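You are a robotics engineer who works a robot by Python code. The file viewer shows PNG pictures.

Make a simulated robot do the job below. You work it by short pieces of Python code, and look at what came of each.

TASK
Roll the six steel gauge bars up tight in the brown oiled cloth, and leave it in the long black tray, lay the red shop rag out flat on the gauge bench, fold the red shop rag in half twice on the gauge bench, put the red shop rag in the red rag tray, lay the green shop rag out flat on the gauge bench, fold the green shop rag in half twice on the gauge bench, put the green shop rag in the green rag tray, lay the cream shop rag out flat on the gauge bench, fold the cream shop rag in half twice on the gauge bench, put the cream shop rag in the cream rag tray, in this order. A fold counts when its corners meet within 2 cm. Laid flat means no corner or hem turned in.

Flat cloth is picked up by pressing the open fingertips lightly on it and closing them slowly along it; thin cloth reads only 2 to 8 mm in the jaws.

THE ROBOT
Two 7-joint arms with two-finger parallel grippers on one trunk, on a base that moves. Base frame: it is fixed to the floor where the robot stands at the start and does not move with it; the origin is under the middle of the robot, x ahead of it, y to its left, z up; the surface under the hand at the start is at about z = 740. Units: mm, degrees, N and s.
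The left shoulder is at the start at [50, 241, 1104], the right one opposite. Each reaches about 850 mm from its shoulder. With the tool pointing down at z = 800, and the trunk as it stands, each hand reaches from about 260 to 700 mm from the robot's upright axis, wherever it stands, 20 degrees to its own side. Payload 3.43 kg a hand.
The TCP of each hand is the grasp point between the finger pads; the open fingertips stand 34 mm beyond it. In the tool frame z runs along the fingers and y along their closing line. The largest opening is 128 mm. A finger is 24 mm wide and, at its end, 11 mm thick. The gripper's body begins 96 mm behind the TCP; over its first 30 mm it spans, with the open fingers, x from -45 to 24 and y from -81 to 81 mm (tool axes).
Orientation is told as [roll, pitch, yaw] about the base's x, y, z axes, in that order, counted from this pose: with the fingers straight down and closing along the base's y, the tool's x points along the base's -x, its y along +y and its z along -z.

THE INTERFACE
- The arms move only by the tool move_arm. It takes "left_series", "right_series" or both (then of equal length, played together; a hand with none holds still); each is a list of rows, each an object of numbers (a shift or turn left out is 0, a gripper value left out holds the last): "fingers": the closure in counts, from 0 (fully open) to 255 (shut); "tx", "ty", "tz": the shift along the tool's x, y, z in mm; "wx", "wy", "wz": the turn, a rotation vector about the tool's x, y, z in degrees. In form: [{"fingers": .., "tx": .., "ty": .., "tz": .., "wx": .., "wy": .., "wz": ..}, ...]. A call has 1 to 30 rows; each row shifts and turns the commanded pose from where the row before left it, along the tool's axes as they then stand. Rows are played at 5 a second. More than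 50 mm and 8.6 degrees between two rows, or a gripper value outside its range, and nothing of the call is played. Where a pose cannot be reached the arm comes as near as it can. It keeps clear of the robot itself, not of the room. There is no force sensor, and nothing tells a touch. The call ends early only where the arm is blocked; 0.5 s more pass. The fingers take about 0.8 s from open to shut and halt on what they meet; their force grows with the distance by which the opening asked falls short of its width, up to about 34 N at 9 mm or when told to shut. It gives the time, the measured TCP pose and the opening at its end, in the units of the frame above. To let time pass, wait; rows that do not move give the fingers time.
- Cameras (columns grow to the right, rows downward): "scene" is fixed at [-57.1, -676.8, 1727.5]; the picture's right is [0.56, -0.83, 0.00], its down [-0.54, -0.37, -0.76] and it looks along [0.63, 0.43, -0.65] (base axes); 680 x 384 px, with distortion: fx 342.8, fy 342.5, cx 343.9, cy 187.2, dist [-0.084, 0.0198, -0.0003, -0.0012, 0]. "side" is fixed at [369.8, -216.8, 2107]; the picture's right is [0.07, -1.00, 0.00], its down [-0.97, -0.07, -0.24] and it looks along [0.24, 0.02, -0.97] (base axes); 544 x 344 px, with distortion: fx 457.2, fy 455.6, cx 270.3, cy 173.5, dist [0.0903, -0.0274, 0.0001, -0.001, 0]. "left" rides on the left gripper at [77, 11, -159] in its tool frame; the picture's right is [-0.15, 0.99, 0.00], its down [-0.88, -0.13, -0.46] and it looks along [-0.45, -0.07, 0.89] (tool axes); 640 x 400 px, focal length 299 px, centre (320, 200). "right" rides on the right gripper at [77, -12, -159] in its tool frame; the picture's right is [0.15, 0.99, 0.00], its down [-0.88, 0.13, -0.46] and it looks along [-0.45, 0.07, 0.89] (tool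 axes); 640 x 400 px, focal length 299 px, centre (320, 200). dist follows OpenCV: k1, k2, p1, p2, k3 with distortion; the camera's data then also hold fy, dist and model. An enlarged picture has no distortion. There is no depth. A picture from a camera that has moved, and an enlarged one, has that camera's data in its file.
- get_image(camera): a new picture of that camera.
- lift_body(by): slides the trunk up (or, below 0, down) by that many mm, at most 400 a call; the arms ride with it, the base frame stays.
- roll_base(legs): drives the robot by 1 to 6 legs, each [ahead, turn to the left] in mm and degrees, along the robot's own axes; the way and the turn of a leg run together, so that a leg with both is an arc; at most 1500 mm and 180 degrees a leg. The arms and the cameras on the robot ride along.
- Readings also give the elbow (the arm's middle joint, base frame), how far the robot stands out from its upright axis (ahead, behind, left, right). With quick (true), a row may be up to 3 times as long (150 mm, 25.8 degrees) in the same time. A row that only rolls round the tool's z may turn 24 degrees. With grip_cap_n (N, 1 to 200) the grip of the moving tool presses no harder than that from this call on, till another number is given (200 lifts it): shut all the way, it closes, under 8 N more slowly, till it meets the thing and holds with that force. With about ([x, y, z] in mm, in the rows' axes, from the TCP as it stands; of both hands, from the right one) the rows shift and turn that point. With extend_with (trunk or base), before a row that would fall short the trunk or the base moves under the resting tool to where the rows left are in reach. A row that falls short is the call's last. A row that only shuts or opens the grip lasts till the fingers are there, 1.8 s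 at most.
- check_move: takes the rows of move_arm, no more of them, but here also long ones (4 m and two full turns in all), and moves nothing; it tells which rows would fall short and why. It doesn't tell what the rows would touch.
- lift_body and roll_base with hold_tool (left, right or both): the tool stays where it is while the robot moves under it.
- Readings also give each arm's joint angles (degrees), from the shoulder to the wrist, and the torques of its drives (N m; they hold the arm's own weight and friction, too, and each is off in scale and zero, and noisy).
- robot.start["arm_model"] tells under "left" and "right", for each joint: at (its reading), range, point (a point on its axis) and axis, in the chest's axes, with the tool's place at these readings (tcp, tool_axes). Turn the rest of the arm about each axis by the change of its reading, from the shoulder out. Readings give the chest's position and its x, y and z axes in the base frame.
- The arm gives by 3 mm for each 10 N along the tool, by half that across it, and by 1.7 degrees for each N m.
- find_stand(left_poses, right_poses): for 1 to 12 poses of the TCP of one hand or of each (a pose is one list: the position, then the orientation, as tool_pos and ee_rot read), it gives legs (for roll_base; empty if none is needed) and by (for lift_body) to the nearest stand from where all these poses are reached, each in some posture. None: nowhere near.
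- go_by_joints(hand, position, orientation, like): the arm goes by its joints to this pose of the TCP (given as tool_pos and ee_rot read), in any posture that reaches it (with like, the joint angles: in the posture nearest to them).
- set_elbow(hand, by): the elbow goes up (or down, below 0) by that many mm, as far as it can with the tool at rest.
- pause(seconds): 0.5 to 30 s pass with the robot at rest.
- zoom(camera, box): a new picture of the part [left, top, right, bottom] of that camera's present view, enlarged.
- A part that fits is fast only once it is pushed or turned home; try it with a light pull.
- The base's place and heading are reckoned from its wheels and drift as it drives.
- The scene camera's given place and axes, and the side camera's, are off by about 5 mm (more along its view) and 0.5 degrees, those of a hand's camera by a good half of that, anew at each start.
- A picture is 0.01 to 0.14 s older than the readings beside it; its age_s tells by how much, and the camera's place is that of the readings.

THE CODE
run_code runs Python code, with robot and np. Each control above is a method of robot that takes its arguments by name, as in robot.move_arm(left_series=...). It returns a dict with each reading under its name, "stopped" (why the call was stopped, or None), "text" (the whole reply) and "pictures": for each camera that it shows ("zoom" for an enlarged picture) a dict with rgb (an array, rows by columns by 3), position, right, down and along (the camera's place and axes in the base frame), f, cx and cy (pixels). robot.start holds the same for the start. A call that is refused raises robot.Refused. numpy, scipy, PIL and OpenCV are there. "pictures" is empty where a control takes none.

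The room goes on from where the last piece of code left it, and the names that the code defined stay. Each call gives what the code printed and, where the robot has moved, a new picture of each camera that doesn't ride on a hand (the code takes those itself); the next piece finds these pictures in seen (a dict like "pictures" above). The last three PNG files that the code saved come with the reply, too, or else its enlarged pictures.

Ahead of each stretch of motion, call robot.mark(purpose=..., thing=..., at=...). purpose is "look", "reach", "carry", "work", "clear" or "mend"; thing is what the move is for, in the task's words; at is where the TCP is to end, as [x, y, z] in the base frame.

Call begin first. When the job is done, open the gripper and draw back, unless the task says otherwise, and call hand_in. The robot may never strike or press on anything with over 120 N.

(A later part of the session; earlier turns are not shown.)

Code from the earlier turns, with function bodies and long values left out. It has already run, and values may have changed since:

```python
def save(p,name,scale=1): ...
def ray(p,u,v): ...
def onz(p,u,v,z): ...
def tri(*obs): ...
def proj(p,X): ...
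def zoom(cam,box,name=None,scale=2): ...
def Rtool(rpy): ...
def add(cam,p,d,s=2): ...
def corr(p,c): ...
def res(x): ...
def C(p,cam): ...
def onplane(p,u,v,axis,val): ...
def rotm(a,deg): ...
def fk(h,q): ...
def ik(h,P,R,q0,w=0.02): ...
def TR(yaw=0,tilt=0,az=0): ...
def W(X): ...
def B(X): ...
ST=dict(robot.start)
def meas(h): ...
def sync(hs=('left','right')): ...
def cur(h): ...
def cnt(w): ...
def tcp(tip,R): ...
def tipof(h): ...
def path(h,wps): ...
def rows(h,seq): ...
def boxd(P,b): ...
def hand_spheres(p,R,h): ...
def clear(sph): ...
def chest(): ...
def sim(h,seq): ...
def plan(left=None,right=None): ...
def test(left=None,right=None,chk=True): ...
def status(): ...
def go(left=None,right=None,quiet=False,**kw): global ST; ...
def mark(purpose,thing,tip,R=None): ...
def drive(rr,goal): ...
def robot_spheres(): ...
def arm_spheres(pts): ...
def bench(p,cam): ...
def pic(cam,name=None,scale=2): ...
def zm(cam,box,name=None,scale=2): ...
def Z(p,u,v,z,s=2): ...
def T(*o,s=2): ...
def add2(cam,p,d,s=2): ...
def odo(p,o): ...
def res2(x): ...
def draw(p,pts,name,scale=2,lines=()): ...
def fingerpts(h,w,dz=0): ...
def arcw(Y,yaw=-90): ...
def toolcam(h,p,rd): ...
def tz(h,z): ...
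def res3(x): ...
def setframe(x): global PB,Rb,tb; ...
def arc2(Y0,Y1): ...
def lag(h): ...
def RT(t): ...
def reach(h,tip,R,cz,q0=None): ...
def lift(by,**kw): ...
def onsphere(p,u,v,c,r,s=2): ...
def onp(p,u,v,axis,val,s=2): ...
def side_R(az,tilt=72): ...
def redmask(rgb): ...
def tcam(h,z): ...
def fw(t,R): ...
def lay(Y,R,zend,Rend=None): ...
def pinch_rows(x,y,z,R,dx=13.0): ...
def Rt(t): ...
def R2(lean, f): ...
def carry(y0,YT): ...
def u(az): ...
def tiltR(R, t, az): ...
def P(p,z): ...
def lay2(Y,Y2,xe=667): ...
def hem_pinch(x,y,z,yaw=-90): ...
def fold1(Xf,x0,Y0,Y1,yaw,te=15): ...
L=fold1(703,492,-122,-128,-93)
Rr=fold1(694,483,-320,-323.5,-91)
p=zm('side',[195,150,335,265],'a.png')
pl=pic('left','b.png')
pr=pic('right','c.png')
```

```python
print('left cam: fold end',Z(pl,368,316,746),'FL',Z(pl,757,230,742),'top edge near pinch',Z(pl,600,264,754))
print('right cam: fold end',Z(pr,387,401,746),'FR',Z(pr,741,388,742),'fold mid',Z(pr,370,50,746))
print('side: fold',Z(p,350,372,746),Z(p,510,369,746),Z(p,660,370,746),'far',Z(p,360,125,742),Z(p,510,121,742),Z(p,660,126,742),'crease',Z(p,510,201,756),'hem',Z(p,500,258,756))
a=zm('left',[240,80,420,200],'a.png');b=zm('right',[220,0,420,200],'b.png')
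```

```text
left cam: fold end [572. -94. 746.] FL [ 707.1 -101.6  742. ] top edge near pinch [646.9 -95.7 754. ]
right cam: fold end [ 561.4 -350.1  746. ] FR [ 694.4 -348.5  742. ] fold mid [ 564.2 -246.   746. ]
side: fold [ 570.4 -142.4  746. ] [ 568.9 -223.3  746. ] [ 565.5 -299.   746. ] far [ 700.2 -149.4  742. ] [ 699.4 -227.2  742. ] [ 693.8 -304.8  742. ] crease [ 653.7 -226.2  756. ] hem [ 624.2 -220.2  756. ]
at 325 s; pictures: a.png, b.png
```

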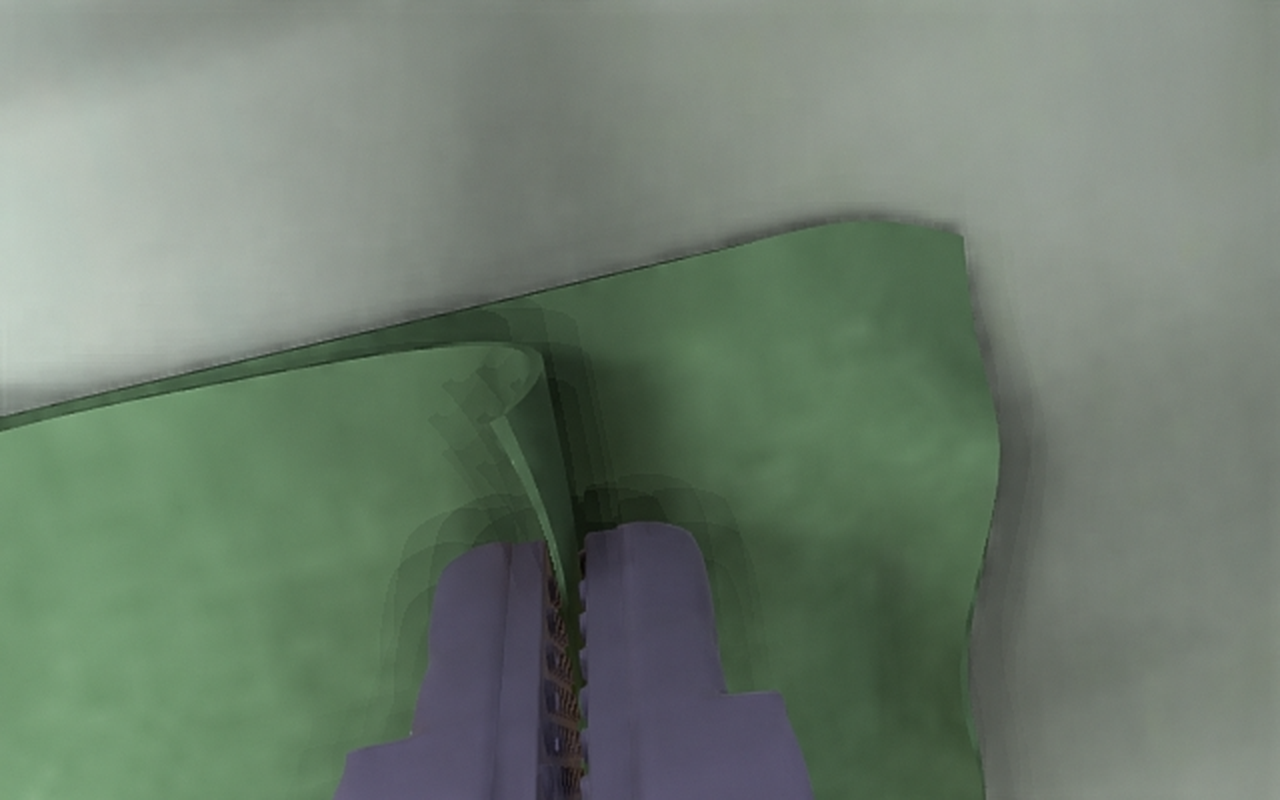

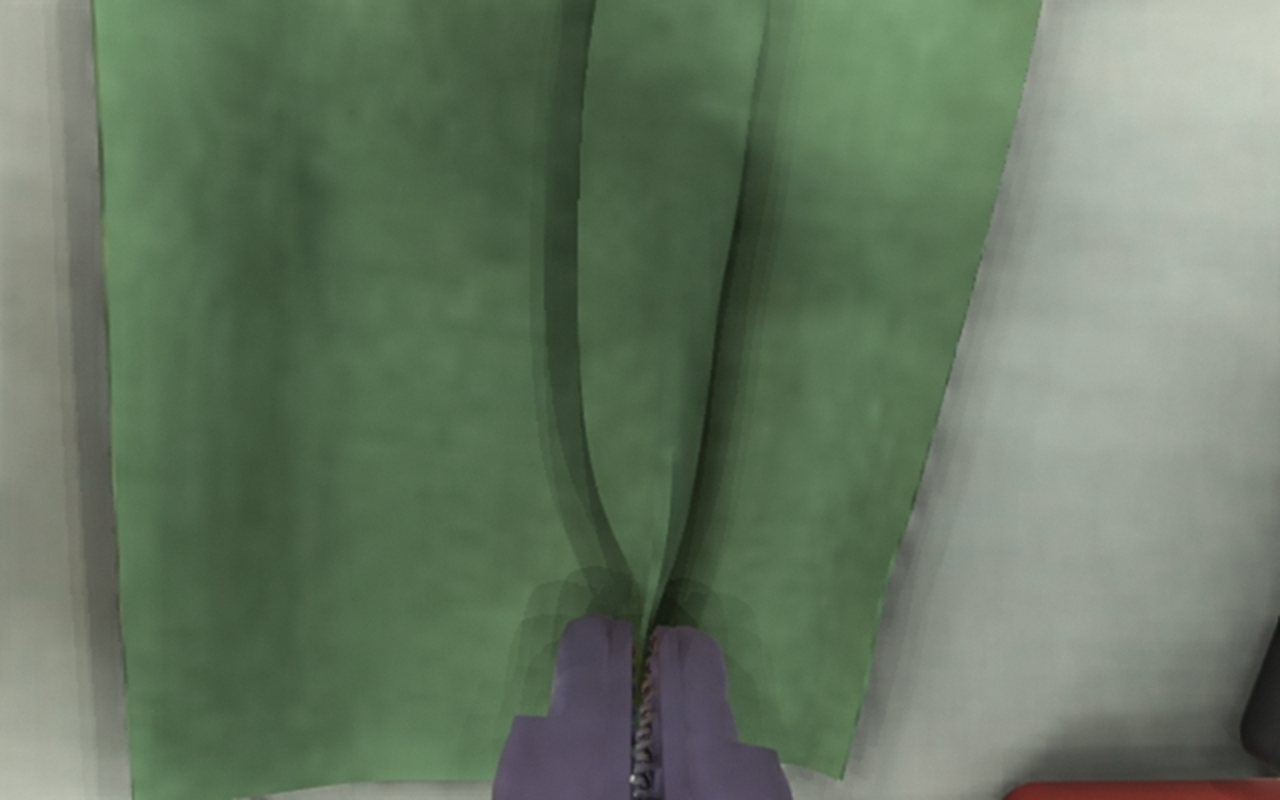

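```python
def rel1(x,y,yaw,t=14):
    R=TR(yaw,t,0)
    return [((x,y,751),R,3),(None,None,1,12),((x+16,y,755),R,4,[20,27,34,34]),(None,None,2)]
L=rel1(669,-130.5,-93);Rr=rel1(659.5,-324,-91)
test(L,Rr)
mark('work','green shop rag',(685,-130.5,755),TR(-93,14,0))
go(L,Rr)
p=zm('side',[195,150,335,265],'a.png');pl=pic('left','b.png');pr=pic('right','c.png')
```

```text
sim left ik err 0.0 clearance (16, 'shelf', 26, 7) q end [  90.   23. -122.   92.   73.  -55.  -14.] j4 92.0 99.0 |j6| 55.0 |j7| 14.0
 sim right ik err 0.0 clearance (19, 'shelf', 26, 7) q end [  92.   17. -124.   91. -105.   54.   -6.] j4 91.0 98.0 |j6| 54.0 |j7| 6.0
  left 10 rows, max step 7.3 mm 0.3 deg
  right 10 rows, max step 7.0 mm 0.3 deg
  hand-hand gap (42, 2)
   every row is in reach
t 331.9
left tip [ 685.6 -131.9  756. ] err [ 0.7 -1.5  1.1] 0.5deg w 34.5 elbow [ 514.  102. 1174.] q [  90.   23. -121.   92.   73.  -55.  -14.]
right tip [ 674.4 -323.8  755.1] err [-1.1  0.2  0.1] 0.4deg w 34.4 elbow [ 516. -556. 1181.] q [  92.   17. -124.   92. -106.   54.   -6.]
at 332 s; pictures: scene, side, a.png, b.png, c.png
```

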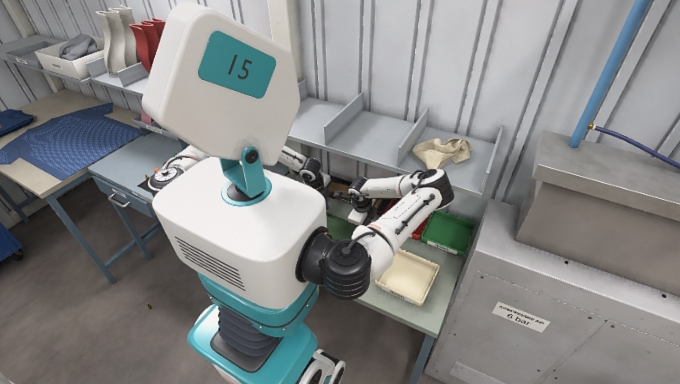

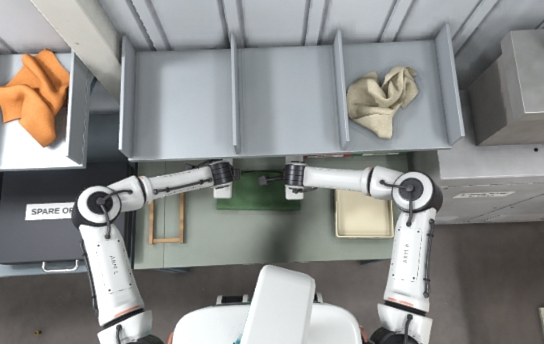

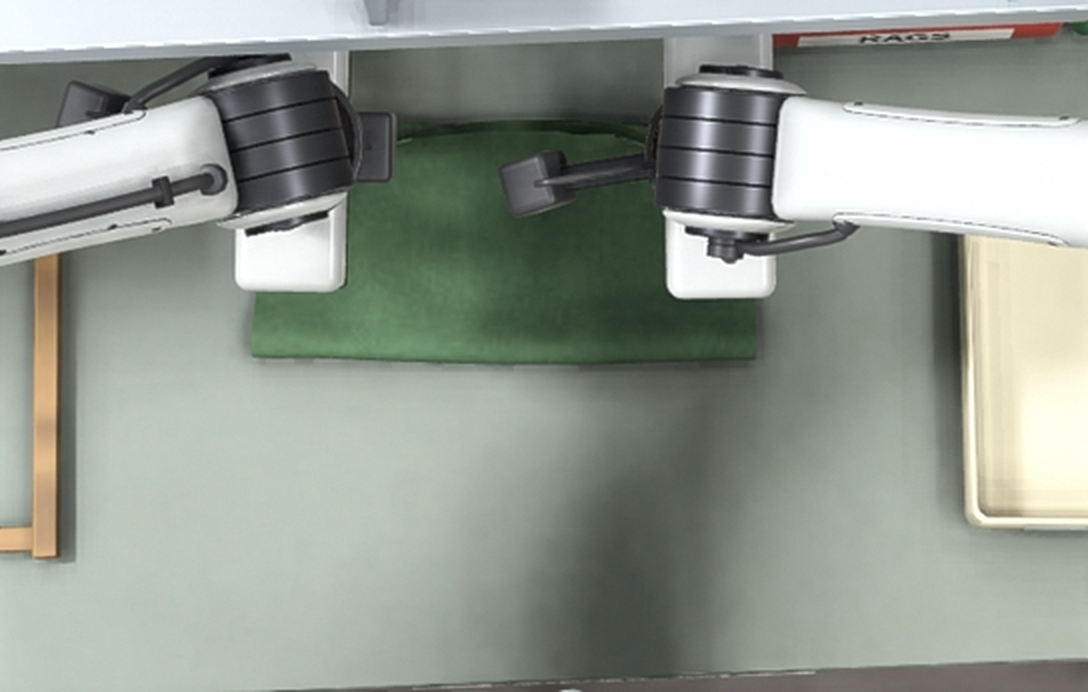

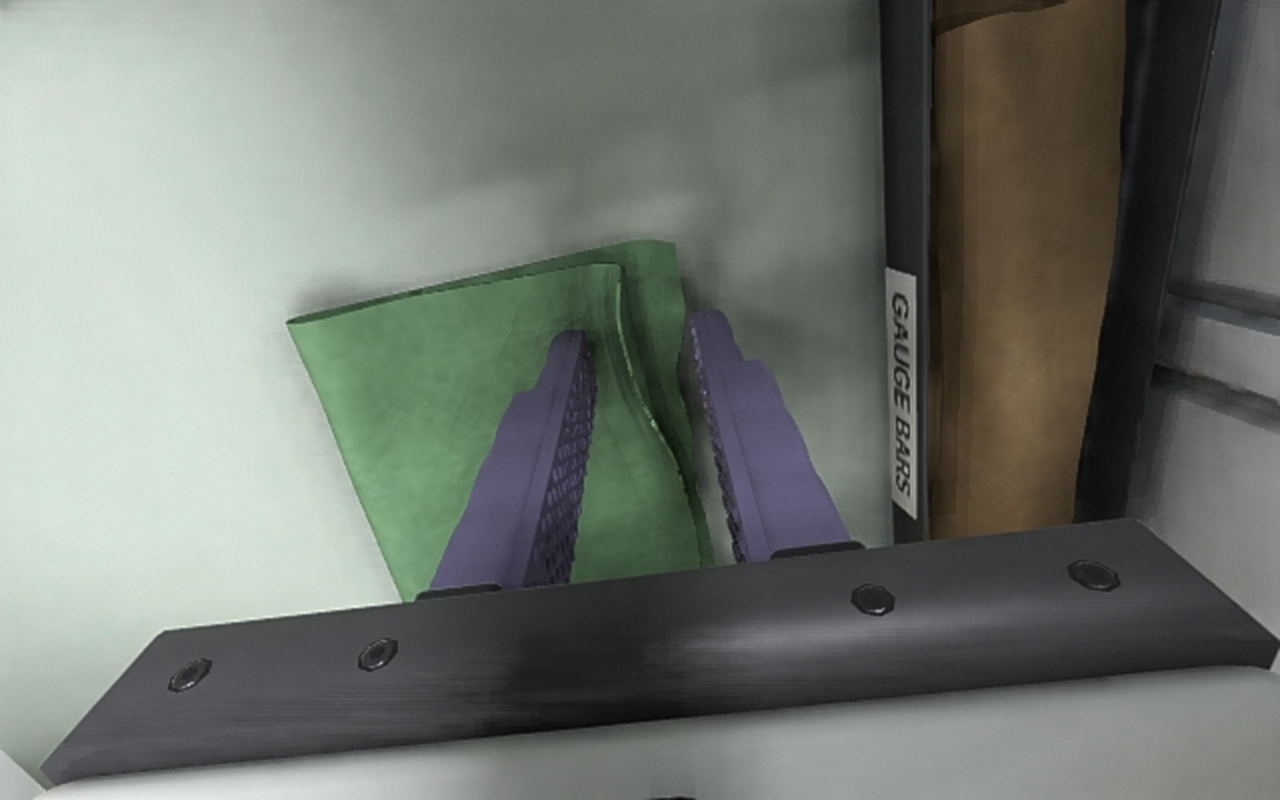

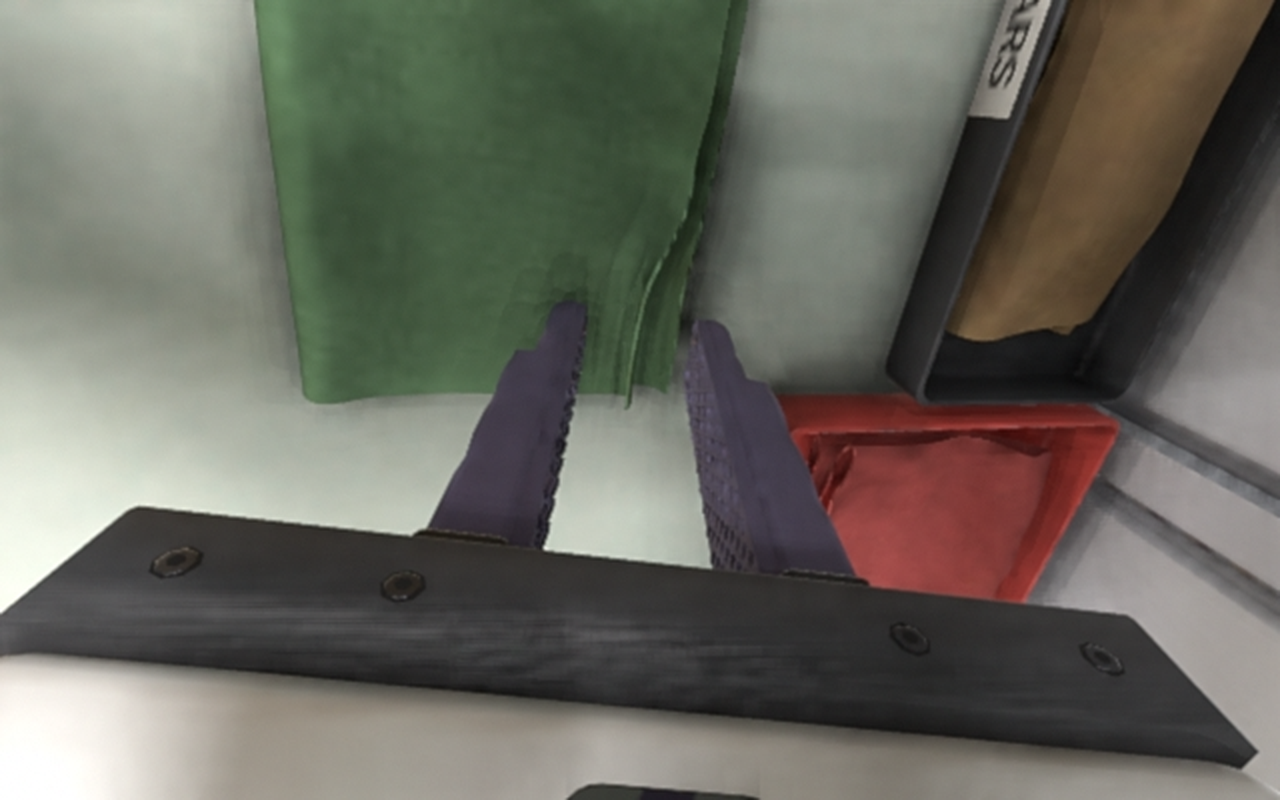

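```python
a=zm('left',[260,90,400,230],'a.png');b=zm('right',[260,90,400,230],'b.png')
for z in(746,752,758):
    print(z,'L top',Z(pl,618,266,z),'R top',Z(pr,628,408,z))
print('FL',Z(pl,675,241,742),'FR',Z(pr,668,391,742),'folds',Z(pl,288,322,745),Z(pr,305,398,745))
```

```text
746 L top [ 685.2 -102.5  746. ] R top [ 676.7 -353.1  746. ]
752 L top [ 684.3 -101.1  752. ] R top [ 674.9 -349.8  752. ]
758 L top [683.4 -99.6 758. ] R top [ 673.2 -346.5  758. ]
FL [ 707.4 -100.3  742. ] FR [ 693. -348.  742.] folds [579.5 -92.7 745. ] [ 567.2 -348.6  745. ]
at 332 s; pictures: a.png, b.png
```

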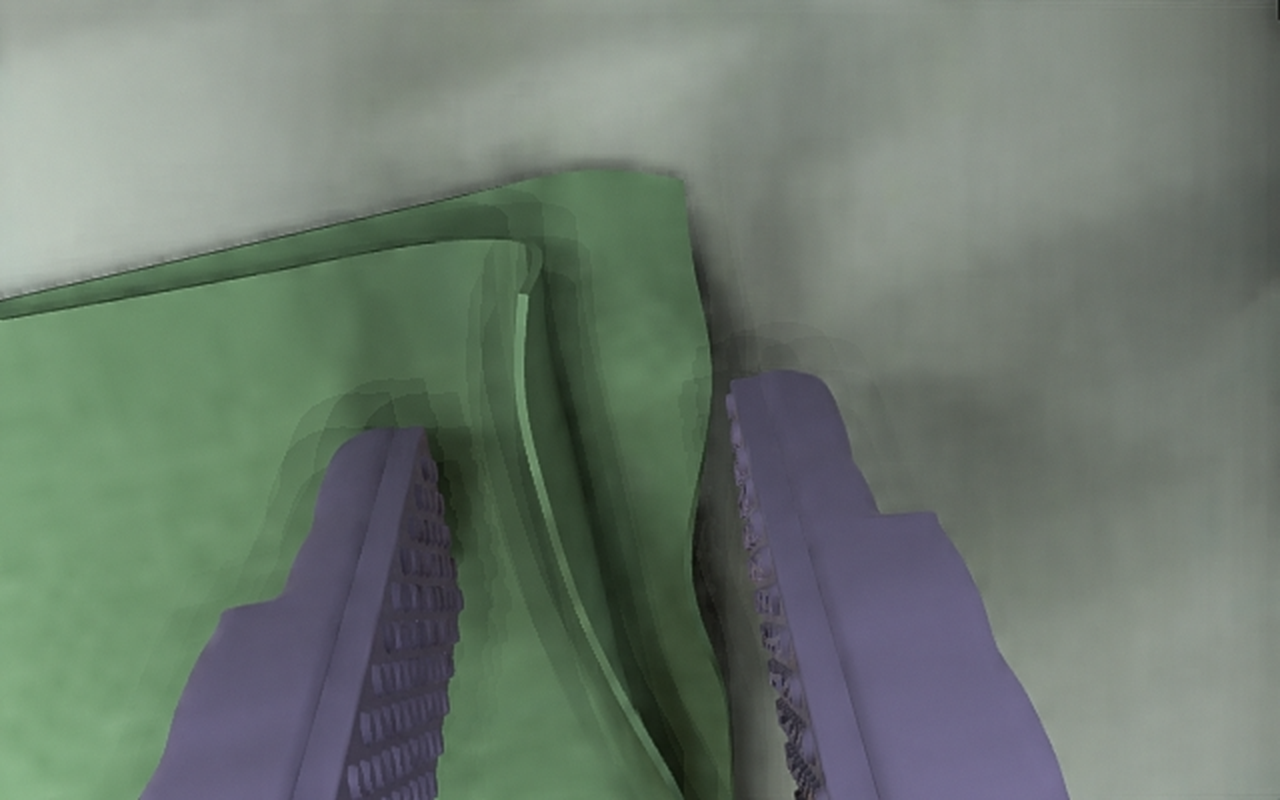

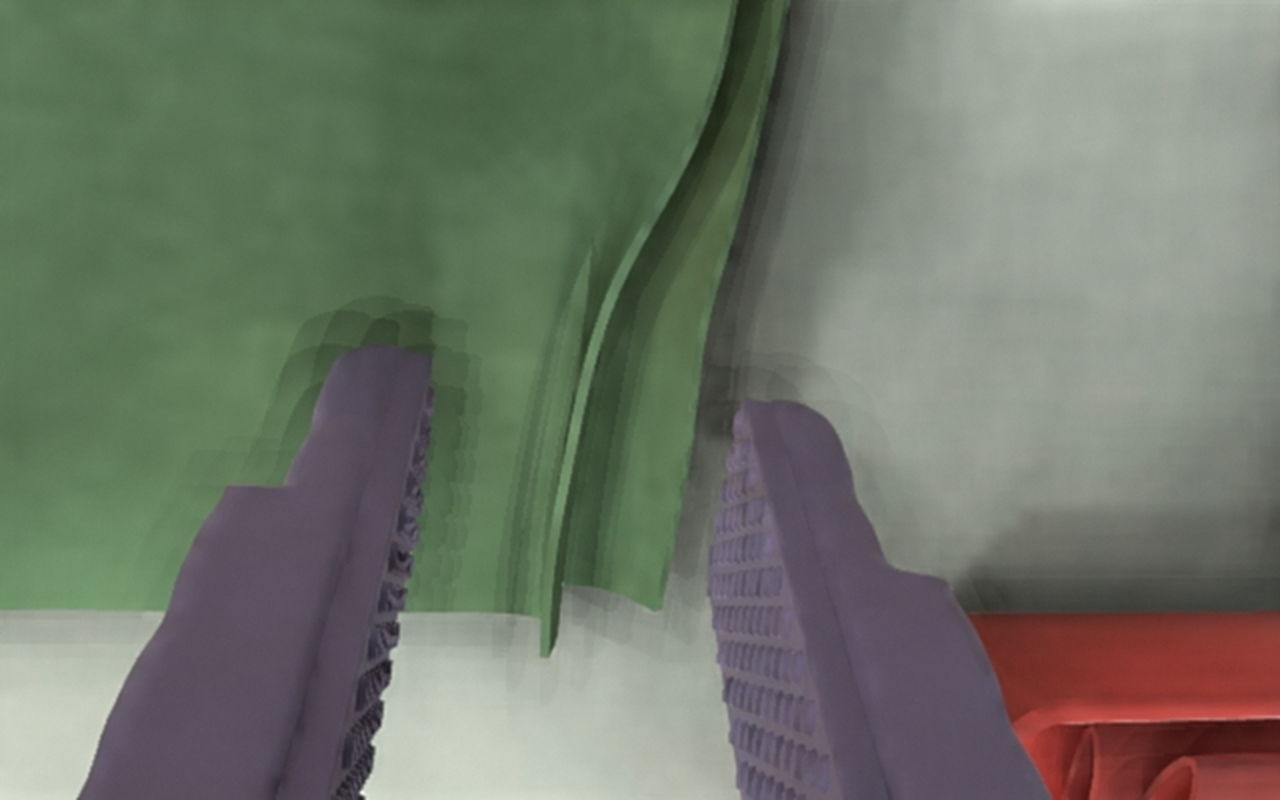

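```python
def smooth1(x,y0,y,yaw):
    return [((x-17,(y0+y)/2,754.5),TR(yaw,19,0),3,28),((x,y,754),TR(yaw,23,0),4,26),((x+1,y,748.3),TR(yaw,23,0),3),(None,None,8)]
L=smooth1(708,-131,-119,-93);Rr=smooth1(698,-324,-335,-91)
test(L,Rr)
```

```text
sim left ik err 0.0 clearance (21, 'shelf', 26, 0) q end [  89.   24. -124.   95.   57.  -52.   -4.] j4 94.0 96.0 |j6| 55.0 |j7| 11.0
 sim right ik err 0.0 clearance (24, 'shelf', 26, 0) q end [  91.   18. -127.   94. -121.   52.    5.] j4 93.0 95.0 |j6| 53.0 |j7| 5.0
  left 18 rows, max step 5.3 mm 1.7 deg
  right 18 rows, max step 5.3 mm 1.7 deg
  hand-hand gap (45, 0)
   every row is in reach
at 332 s; pictures: scene, side
```

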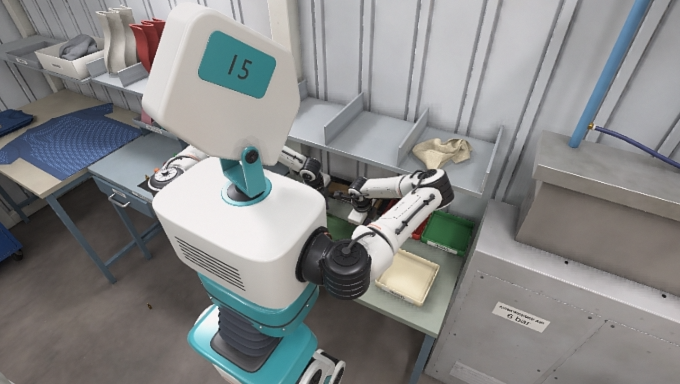

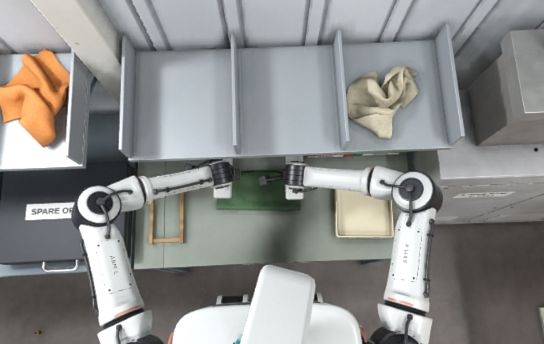

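```python
mark('work','green shop rag',(709,-119,748.3),TR(-93,23,0))
go(L,Rr)
mark('clear','green shop rag',(700,-119,778),TR(-93,23,0))
go([((700,-119,778),None,3)],[((690,-335,778),None,3)])
p=zm('side',[195,150,335,265],'a.png');pl=zm('left',[200,60,440,260],'b.png');pr=zm('right',[200,60,440,260],'c.png')
```

```text
t 335.6
left tip [ 707.4 -119.2  751.9] err [-1.5 -0.4  3.7] 0.5deg w 25.8 elbow [ 512.  112. 1166.] q [  91.   24. -124.   96.   59.  -53.   -4.]
right tip [ 697.7 -332.8  751.9] err [-1.2  2.2  3.7] 0.5deg w 26.5 elbow [ 512. -572. 1170.] q [  91.   19. -124.   95. -120.   53.    3.]
t 336.8
left tip [ 700.5 -118.5  779.7] err [0.6 0.3 1.8] 0.5deg w 25.5 elbow [ 507.  118. 1185.] q [  94.   26. -123.  100.   61.  -56.   -4.]
right tip [ 689.2 -334.1  778.6] err [-0.7  0.8  0.7] 0.5deg w 26.5 elbow [ 511. -577. 1185.] q [  94.   21. -123.  100. -118.   56.    4.]
at 337 s; pictures: scene, side, a.png, b.png, c.png
```

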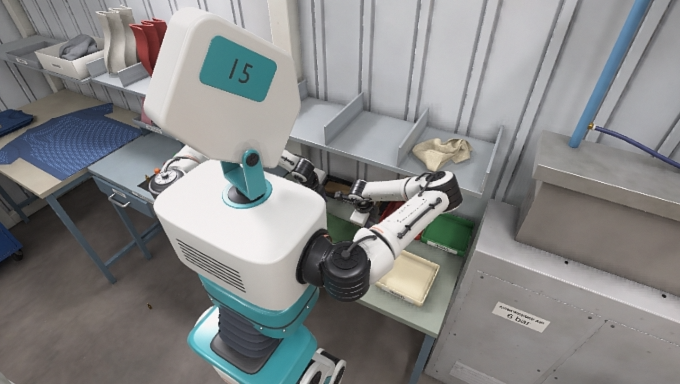

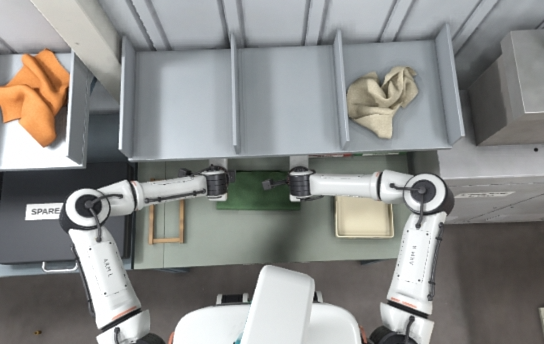

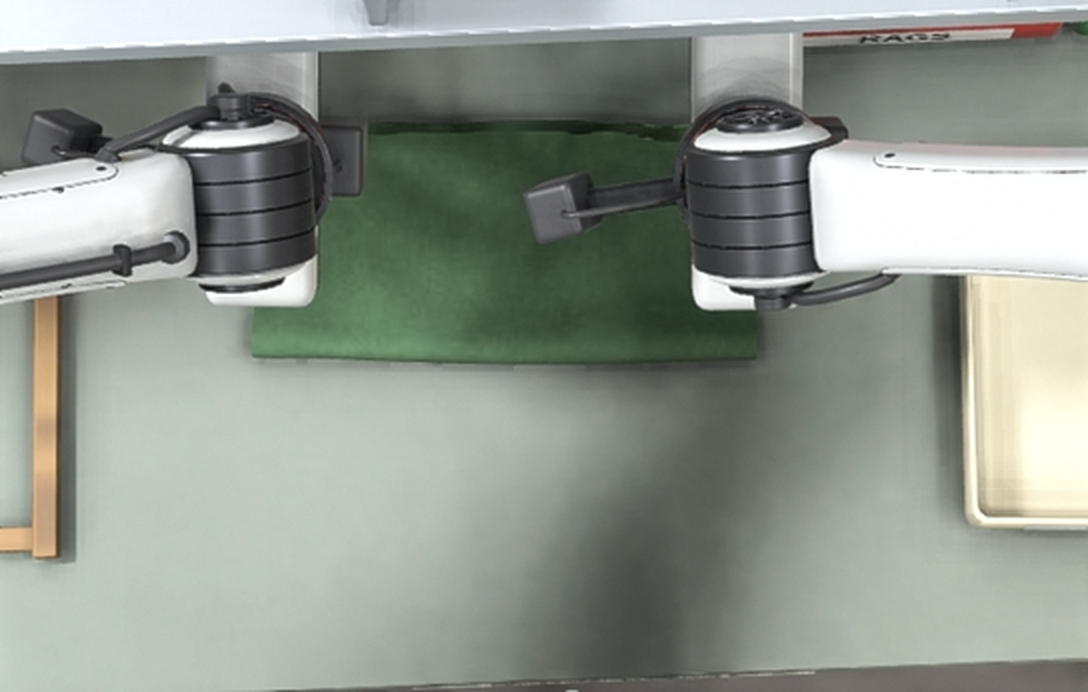

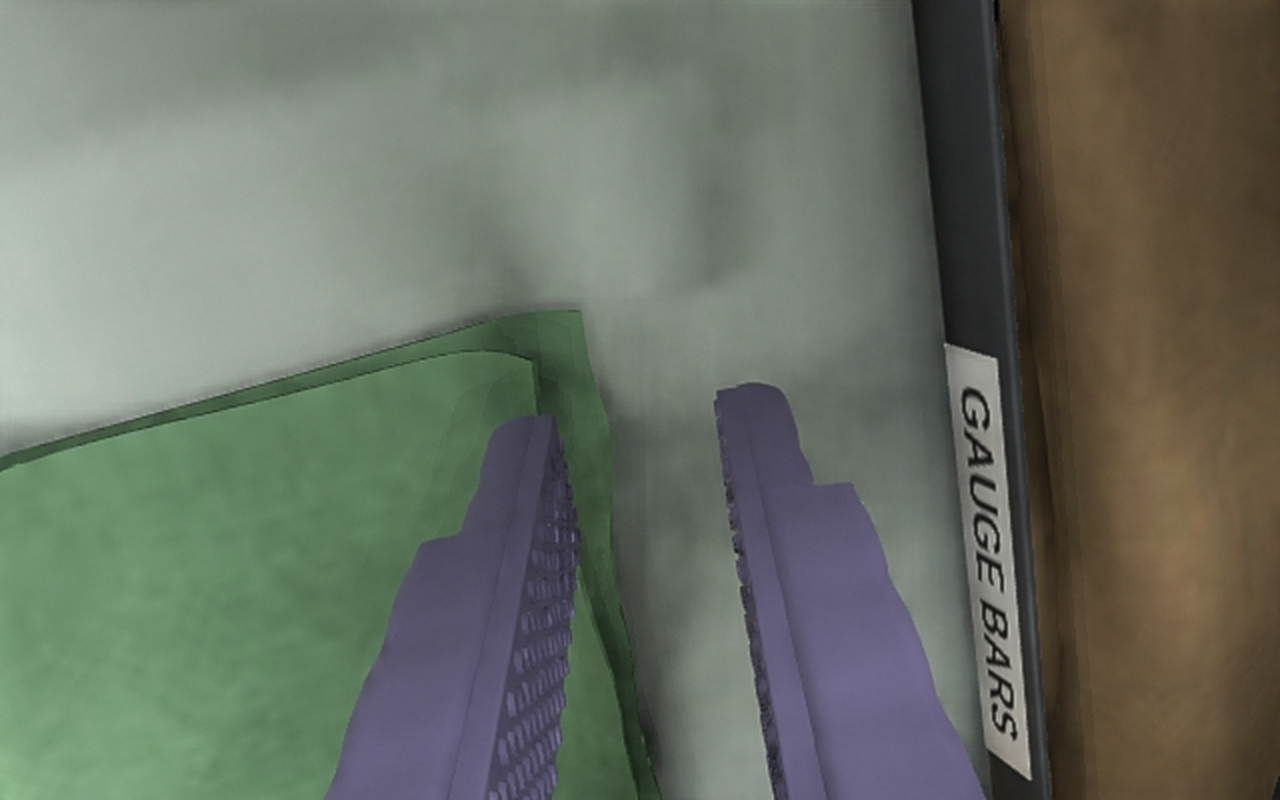

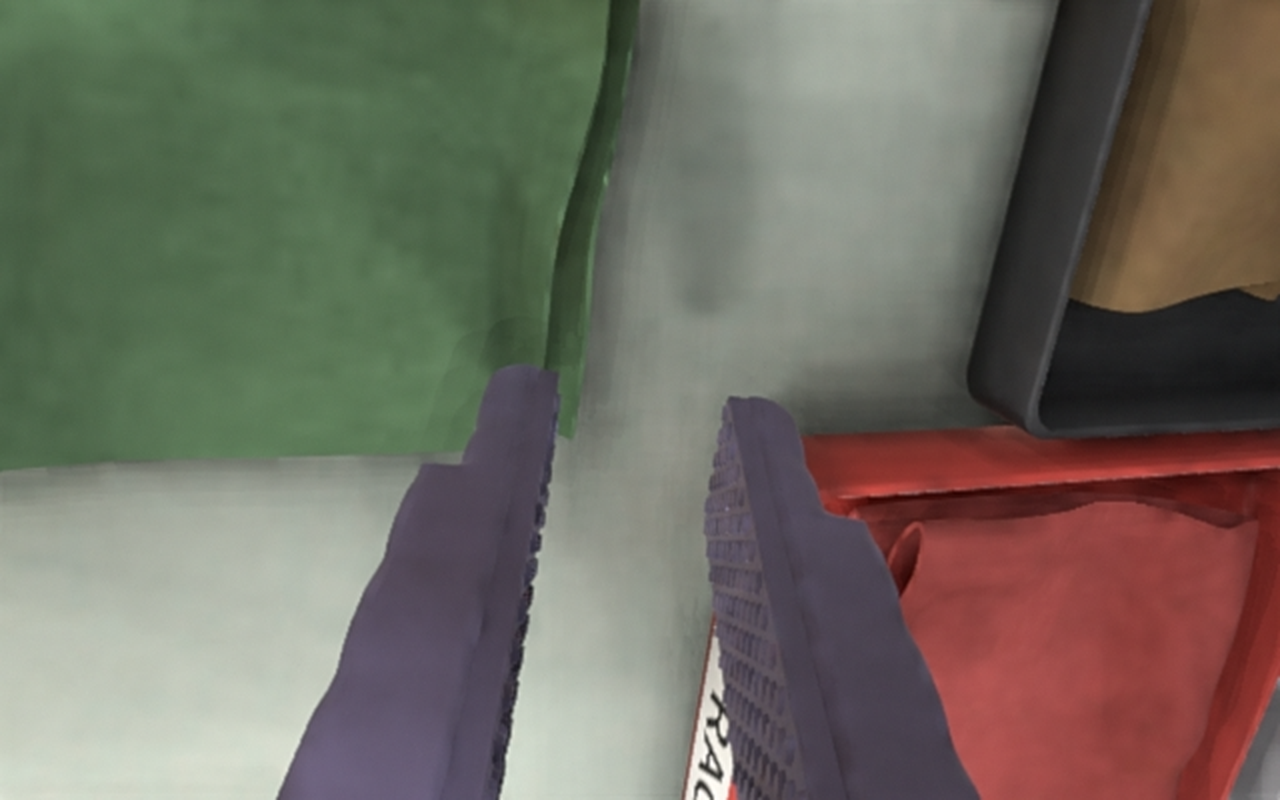

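```python
print('L top',Z(pl,531,361,749),'FL',Z(pl,580,311,742),'edge top',Z(pl,200,414,745),'edge low',Z(pl,200,401,742),Z(pl,5,460,743))
print('R top hem',Z(pr,547,350,748),'FR',Z(pr,573,438,742),'edge',Z(pr,300,458,744),Z(pr,20,468,744))
print('fold',Z(p,253,357,745),Z(p,756,358,745))
L=[((672,-112,800),TR(-70,22,0),4),((645,-104,800),TR(-30,12,0),6,40),((640,-106,775),R2(4.5,3),5)]
Rr=[((655,-370,812),TR(-68,23,0),4),((615,-440,815),TR(-30,18,0),6),((600,-480,805),R2(0,14),5,46)]
test(L,Rr)
L2=L+[((640,-106,738),R2(4.5,2),3),((640,-124,738),R2(7,2),5),((640,-142,788),R2(7,4),3),((637,-175,824),R2(7,10),3),((635,-220,836),R2(7,14),3),((633,-256,814),R2(7,12),3),((631,-290,780),R2(7,8),3),((630,-322,755),R2(7,6),3)]
test(L2,Rr,chk=False)
```

```text
L top [ 692.4 -105.   749. ] FL [ 706.1 -100.5  742. ] edge top [633.4 -96.9 745. ] edge low [634.1 -95.5 742. ] [601.3 -95.  743. ]
R top hem [ 683.3 -327.5  748. ] FR [ 692.7 -348.   742. ] edge [ 638.7 -349.1  744. ] [ 592.9 -348.8  744. ]
fold [580.  -93.3 745. ] [ 570.  -347.9  745. ]
 sim left ik err 0.0 clearance (12, 'shelf', 27, 14) q end [  85.   35. -107.   97.   82.  -65.   64.] j4 97.0 108.0 |j6| 67.0 |j7| 64.0
 sim right ik err 0.0 clearance (36, 'shelf', 26, 0) q end [ 117.   41. -147.  121. -109.   44.  -98.] j4 102.0 122.0 |j6| 56.0 |j7| 98.0
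  left 15 rows, max step 10.8 mm 6.9 deg
  right 15 rows, max step 17.6 mm 6.4 deg
  hand-hand gap (75, 0)
   every row is in reach
 sim left ik err 0.0 clearance (1, 'shelf', 8, 27) q end [  79.    1. -105.   77.   77.  -65.   79.] j4 77.0 108.0 |j6| 68.0 |j7| 87.0
 sim right ik err 0.0 clearance (36, 'shelf', 26, 0) q end [ 117.   41. -147.  121. -110.   44.  -98.] j4 102.0 122.0 |j6| 56.0 |j7| 98.0
  left 41 rows, max step 21.8 mm 6.9 deg
  right 41 rows, max step 17.6 mm 6.4 deg
  hand-hand gap (31, 40)
at 337 s; pictures: scene, side
```

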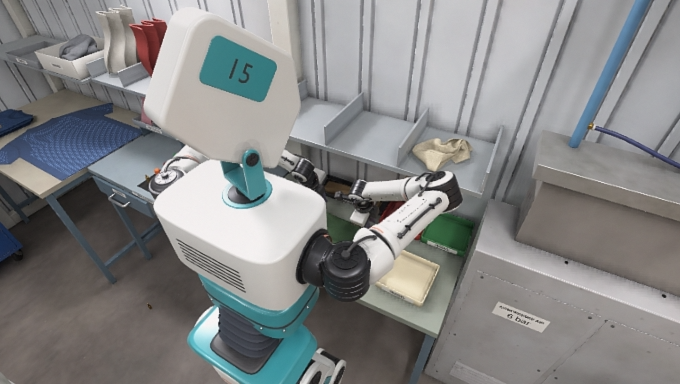

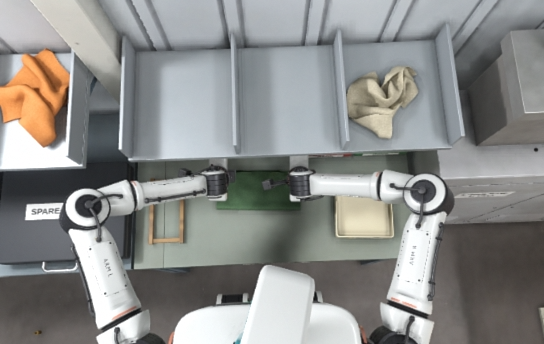

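```python
pl0,pr0=pl,pr
L=[((675,-112,797),TR(-70,22,0),4),((650,-106,800),TR(-32,16,0),6,40),((640,-106,785),R2(4.5,9),5)]
test(L,Rr)
mark('reach','green shop rag',(640,-106,785),R2(4.5,9))
go(L,Rr)
p=zm('side',[195,150,335,265],'a.png');pl=zm('left',[200,40,440,260],'b.png');pr=pic('right','c.png')
```

```text
sim left ik err 0.0 clearance (24, 'shelf', 28, 14) q end [  85.   38. -107.  104.   73.  -64.   71.] j4 102.0 109.0 |j6| 66.0 |j7| 71.0
 sim right ik err 0.0 clearance (36, 'shelf', 26, 0) q end [ 117.   41. -147.  121. -109.   44.  -98.] j4 102.0 122.0 |j6| 56.0 |j7| 98.0
  left 15 rows, max step 9.4 mm 6.7 deg
  right 15 rows, max step 17.6 mm 6.4 deg
  hand-hand gap (75, 0)
   every row is in reach
t 340.2
left tip [ 639.8 -107.3  787.4] err [-0.2 -1.4  2.4] 0.2deg w 40.7 elbow [ 476.  171. 1148.] q [  85.   37. -106.  104.   73.  -65.   72.]
right tip [ 600.1 -480.3  807.7] err [ 0.2 -0.3  2.8] 0.2deg w 46.5 elbow [ 413. -719. 1206.] q [ 101.   53. -125.  121. -113.   59. -105.]
at 340 s; pictures: scene, side, a.png, b.png, c.png
```

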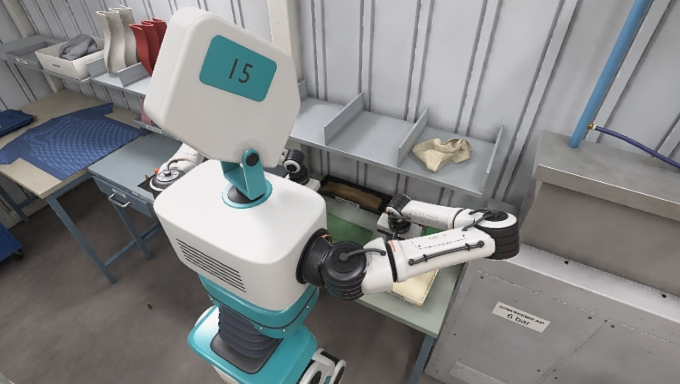

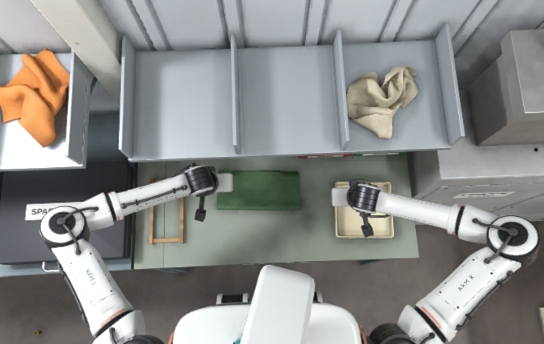

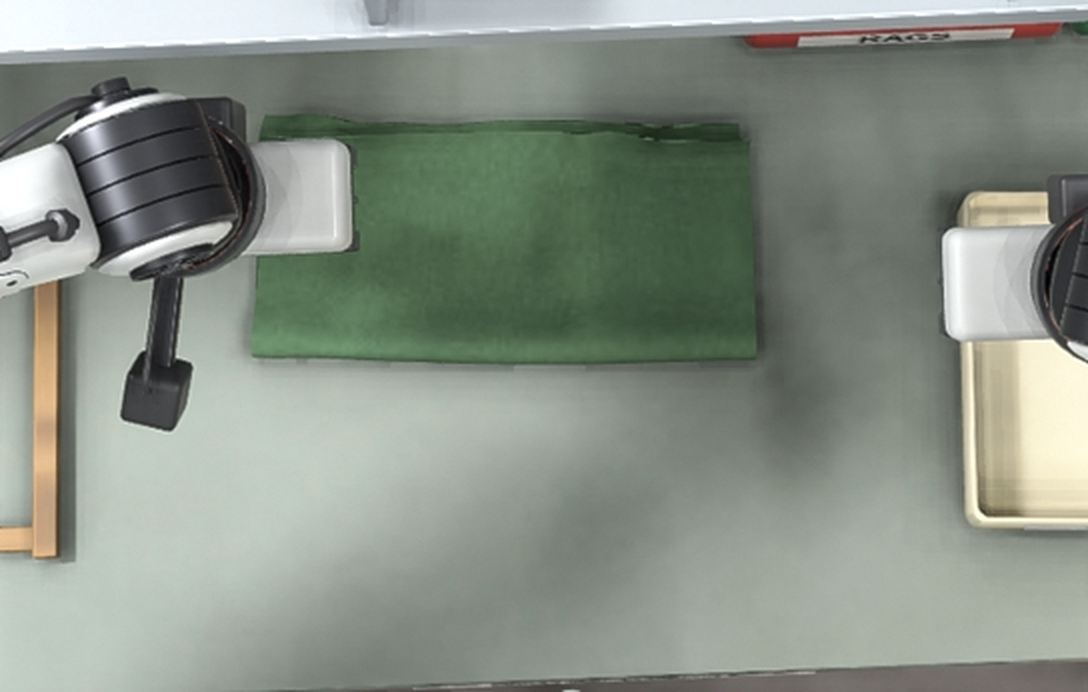

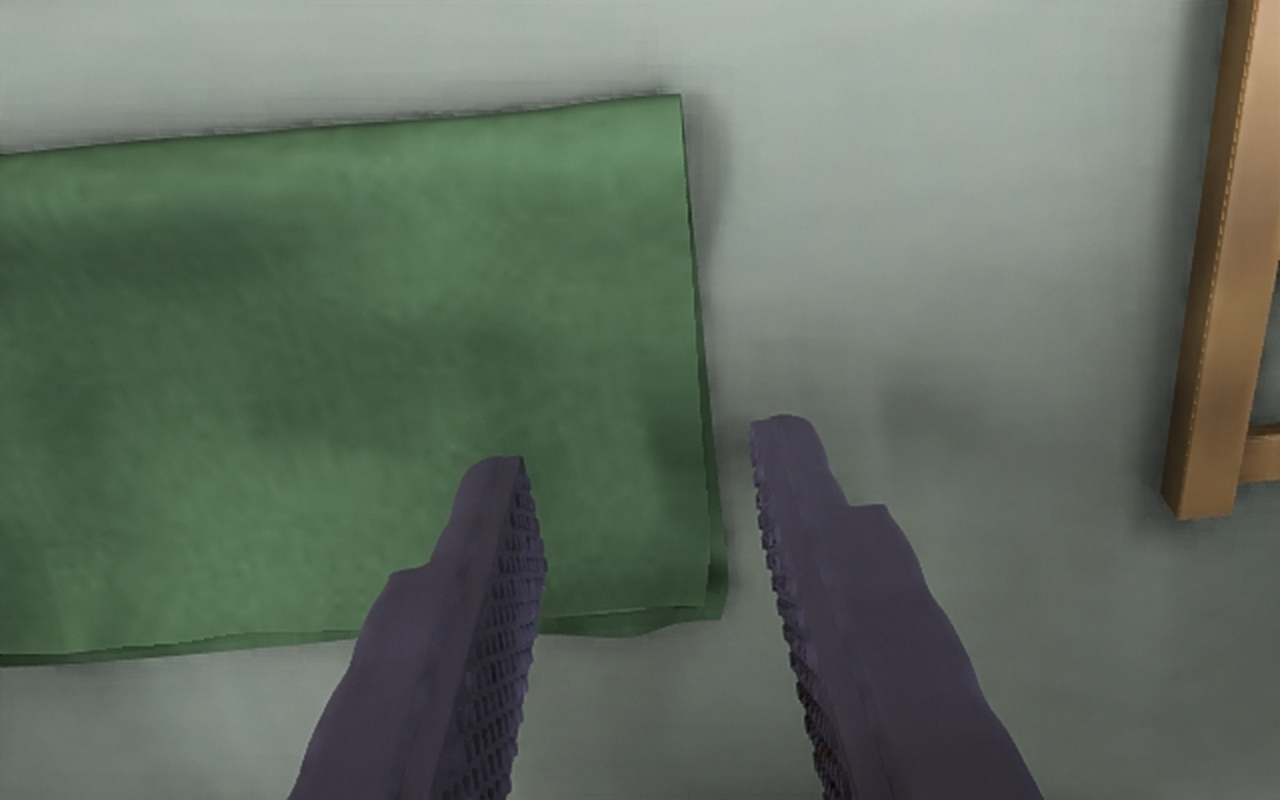

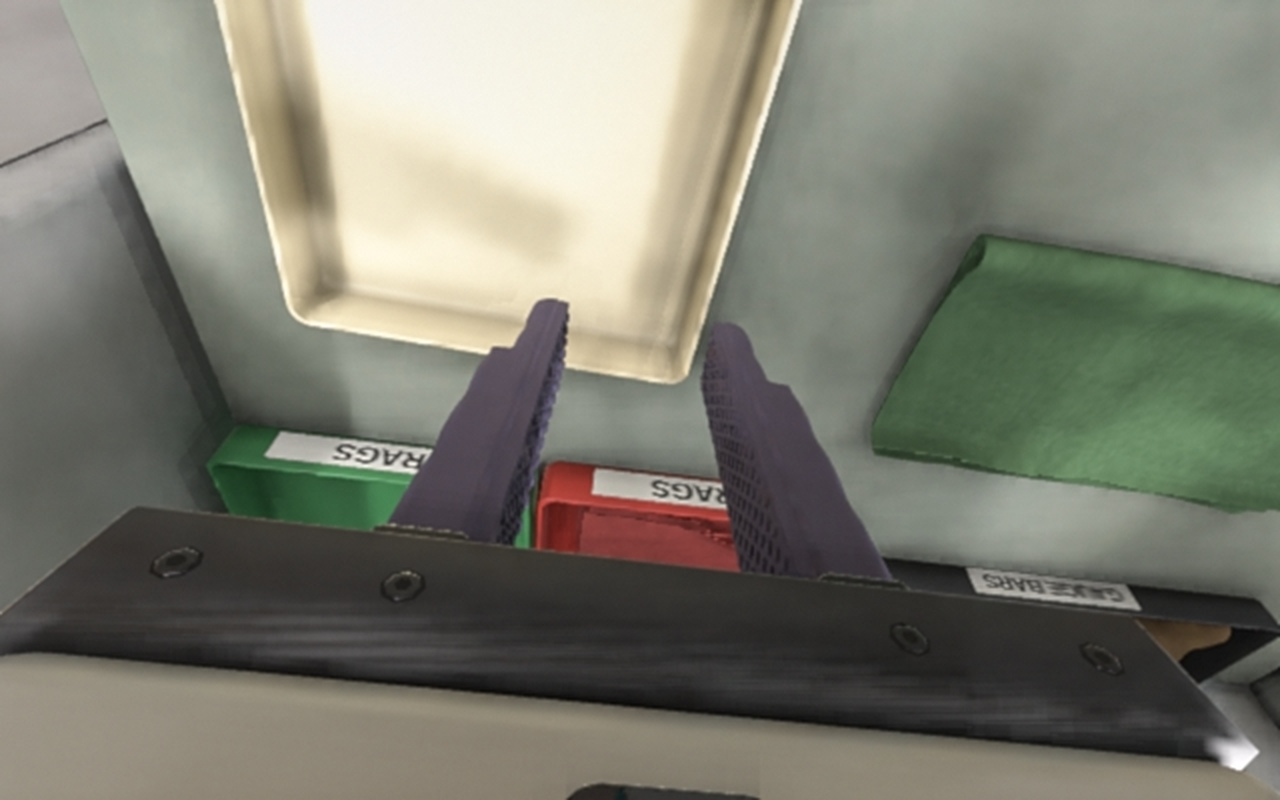

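```python
print('L top',T((pl0,531,361),(pl,705,606)),'FL',T((pl0,580,311),(pl,721,618)))
print('side: FR',Z(p,739,124,742),'top',Z(p,749,141,750),'FL',Z(p,263,115,742))
print('left edge top',[Z(pl,u_,v_,745) for u_,v_ in((681,95),(692,280),(701,400),(708,520))],'low',[Z(pl,u_,v_,742) for u_,v_ in((711,400),(724,540))])
print('right edge',Z(p,751,200,744),Z(p,755,300,744))
print(T((p,749,141),(pr,872,452)))
```

```text
L top (array([ 690. , -102. ,  758.1]), array([0.4, 0.4])) FL (array([705.5, -99.8, 743.6]), array([0.3, 0.3]))
side: FR [ 693.3 -345.7  742. ] top [ 682.  -349.9  750. ] FL [707.5 -99.1 742. ]
left edge top [array([579.8, -92.3, 745. ]), array([615.4, -95. , 745. ]), array([642.8, -96.7, 745. ]), array([674.3, -99. , 745. ])] low [array([644.6, -94.7, 742. ]), array([682.6, -96.2, 742. ])]
right edge [ 652.3 -349.7  744. ] [ 600. -349.  744.]
(array([ 680.2, -349.8,  760.2]), array([0.9, 0.9]))
at 340 s; pictures: none, as the robot has not moved
```

```python
mark('reach','green shop rag',(640,-106,785),R2(4.5,9))
r=robot.set_elbow(hand='left',by=-90);ST.update(r);status()
S1=[((646,-170,782),R2(2,9),3,90),((652,-222,765),R2(0,8),4,120),((652,-222,743.4),R2(0,8),4),((665,-222.5,743.4),R2(0,8),5)]
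test(S1)
```

```text
left tip [ 639.8 -107.3  787.5] err [-0.2 -1.4  2.5] 0.1deg w 40.7 elbow [ 448.  173. 1057.] q [ 61.  38. -76. 104.  61. -83.  64.]
right tip [ 599.8 -480.3  807.6] err [-0.1 -0.3  2.7] 0.3deg w 46.5 elbow [ 413. -719. 1206.] q [ 101.   53. -125.  121. -113.   59. -105.]
 sim left ik err 0.0 clearance (23, 'shelf', 8, 1) q end [ 62.  12. -81.  80.  55. -84.  67.] j4 80.0 102.0 |j6| 88.0 |j7| 70.0
  left 16 rows, max step 25.4 mm 0.8 deg
  hand-hand gap (107, 6)
   every row is in reach
at 342 s; pictures: scene, side
```

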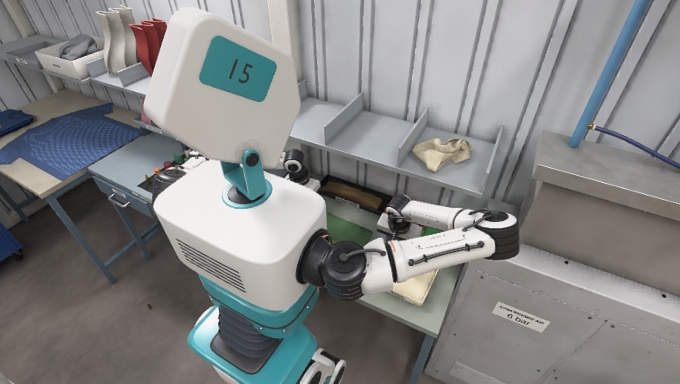

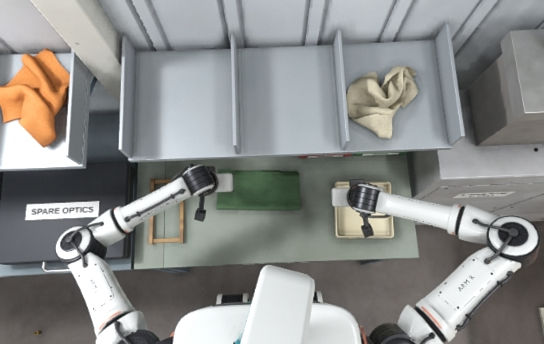

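```python
mark('work','green shop rag',(665,-222.5,743.4),R2(0,8))
go(S1)
p=zm('side',[195,150,335,265],'a.png');pl=pic('left','b.png');pr=zm('right',[400,90,640,290],'c.png')
```

```text
t 345.2
left tip [ 666.2 -221.5  745.8] err [1.2 1.  2.4] 0.3deg w 120.0 elbow [ 496.   46. 1032.] q [ 62.  12. -81.  80.  55. -85.  67.]
right tip [ 599.8 -480.2  807.6] err [-0.1 -0.2  2.7] 0.3deg w 46.5 elbow [ 413. -719. 1206.] q [ 101.   53. -125.  121. -113.   59. -105.]
at 345 s; pictures: scene, side, a.png, b.png, c.png
```

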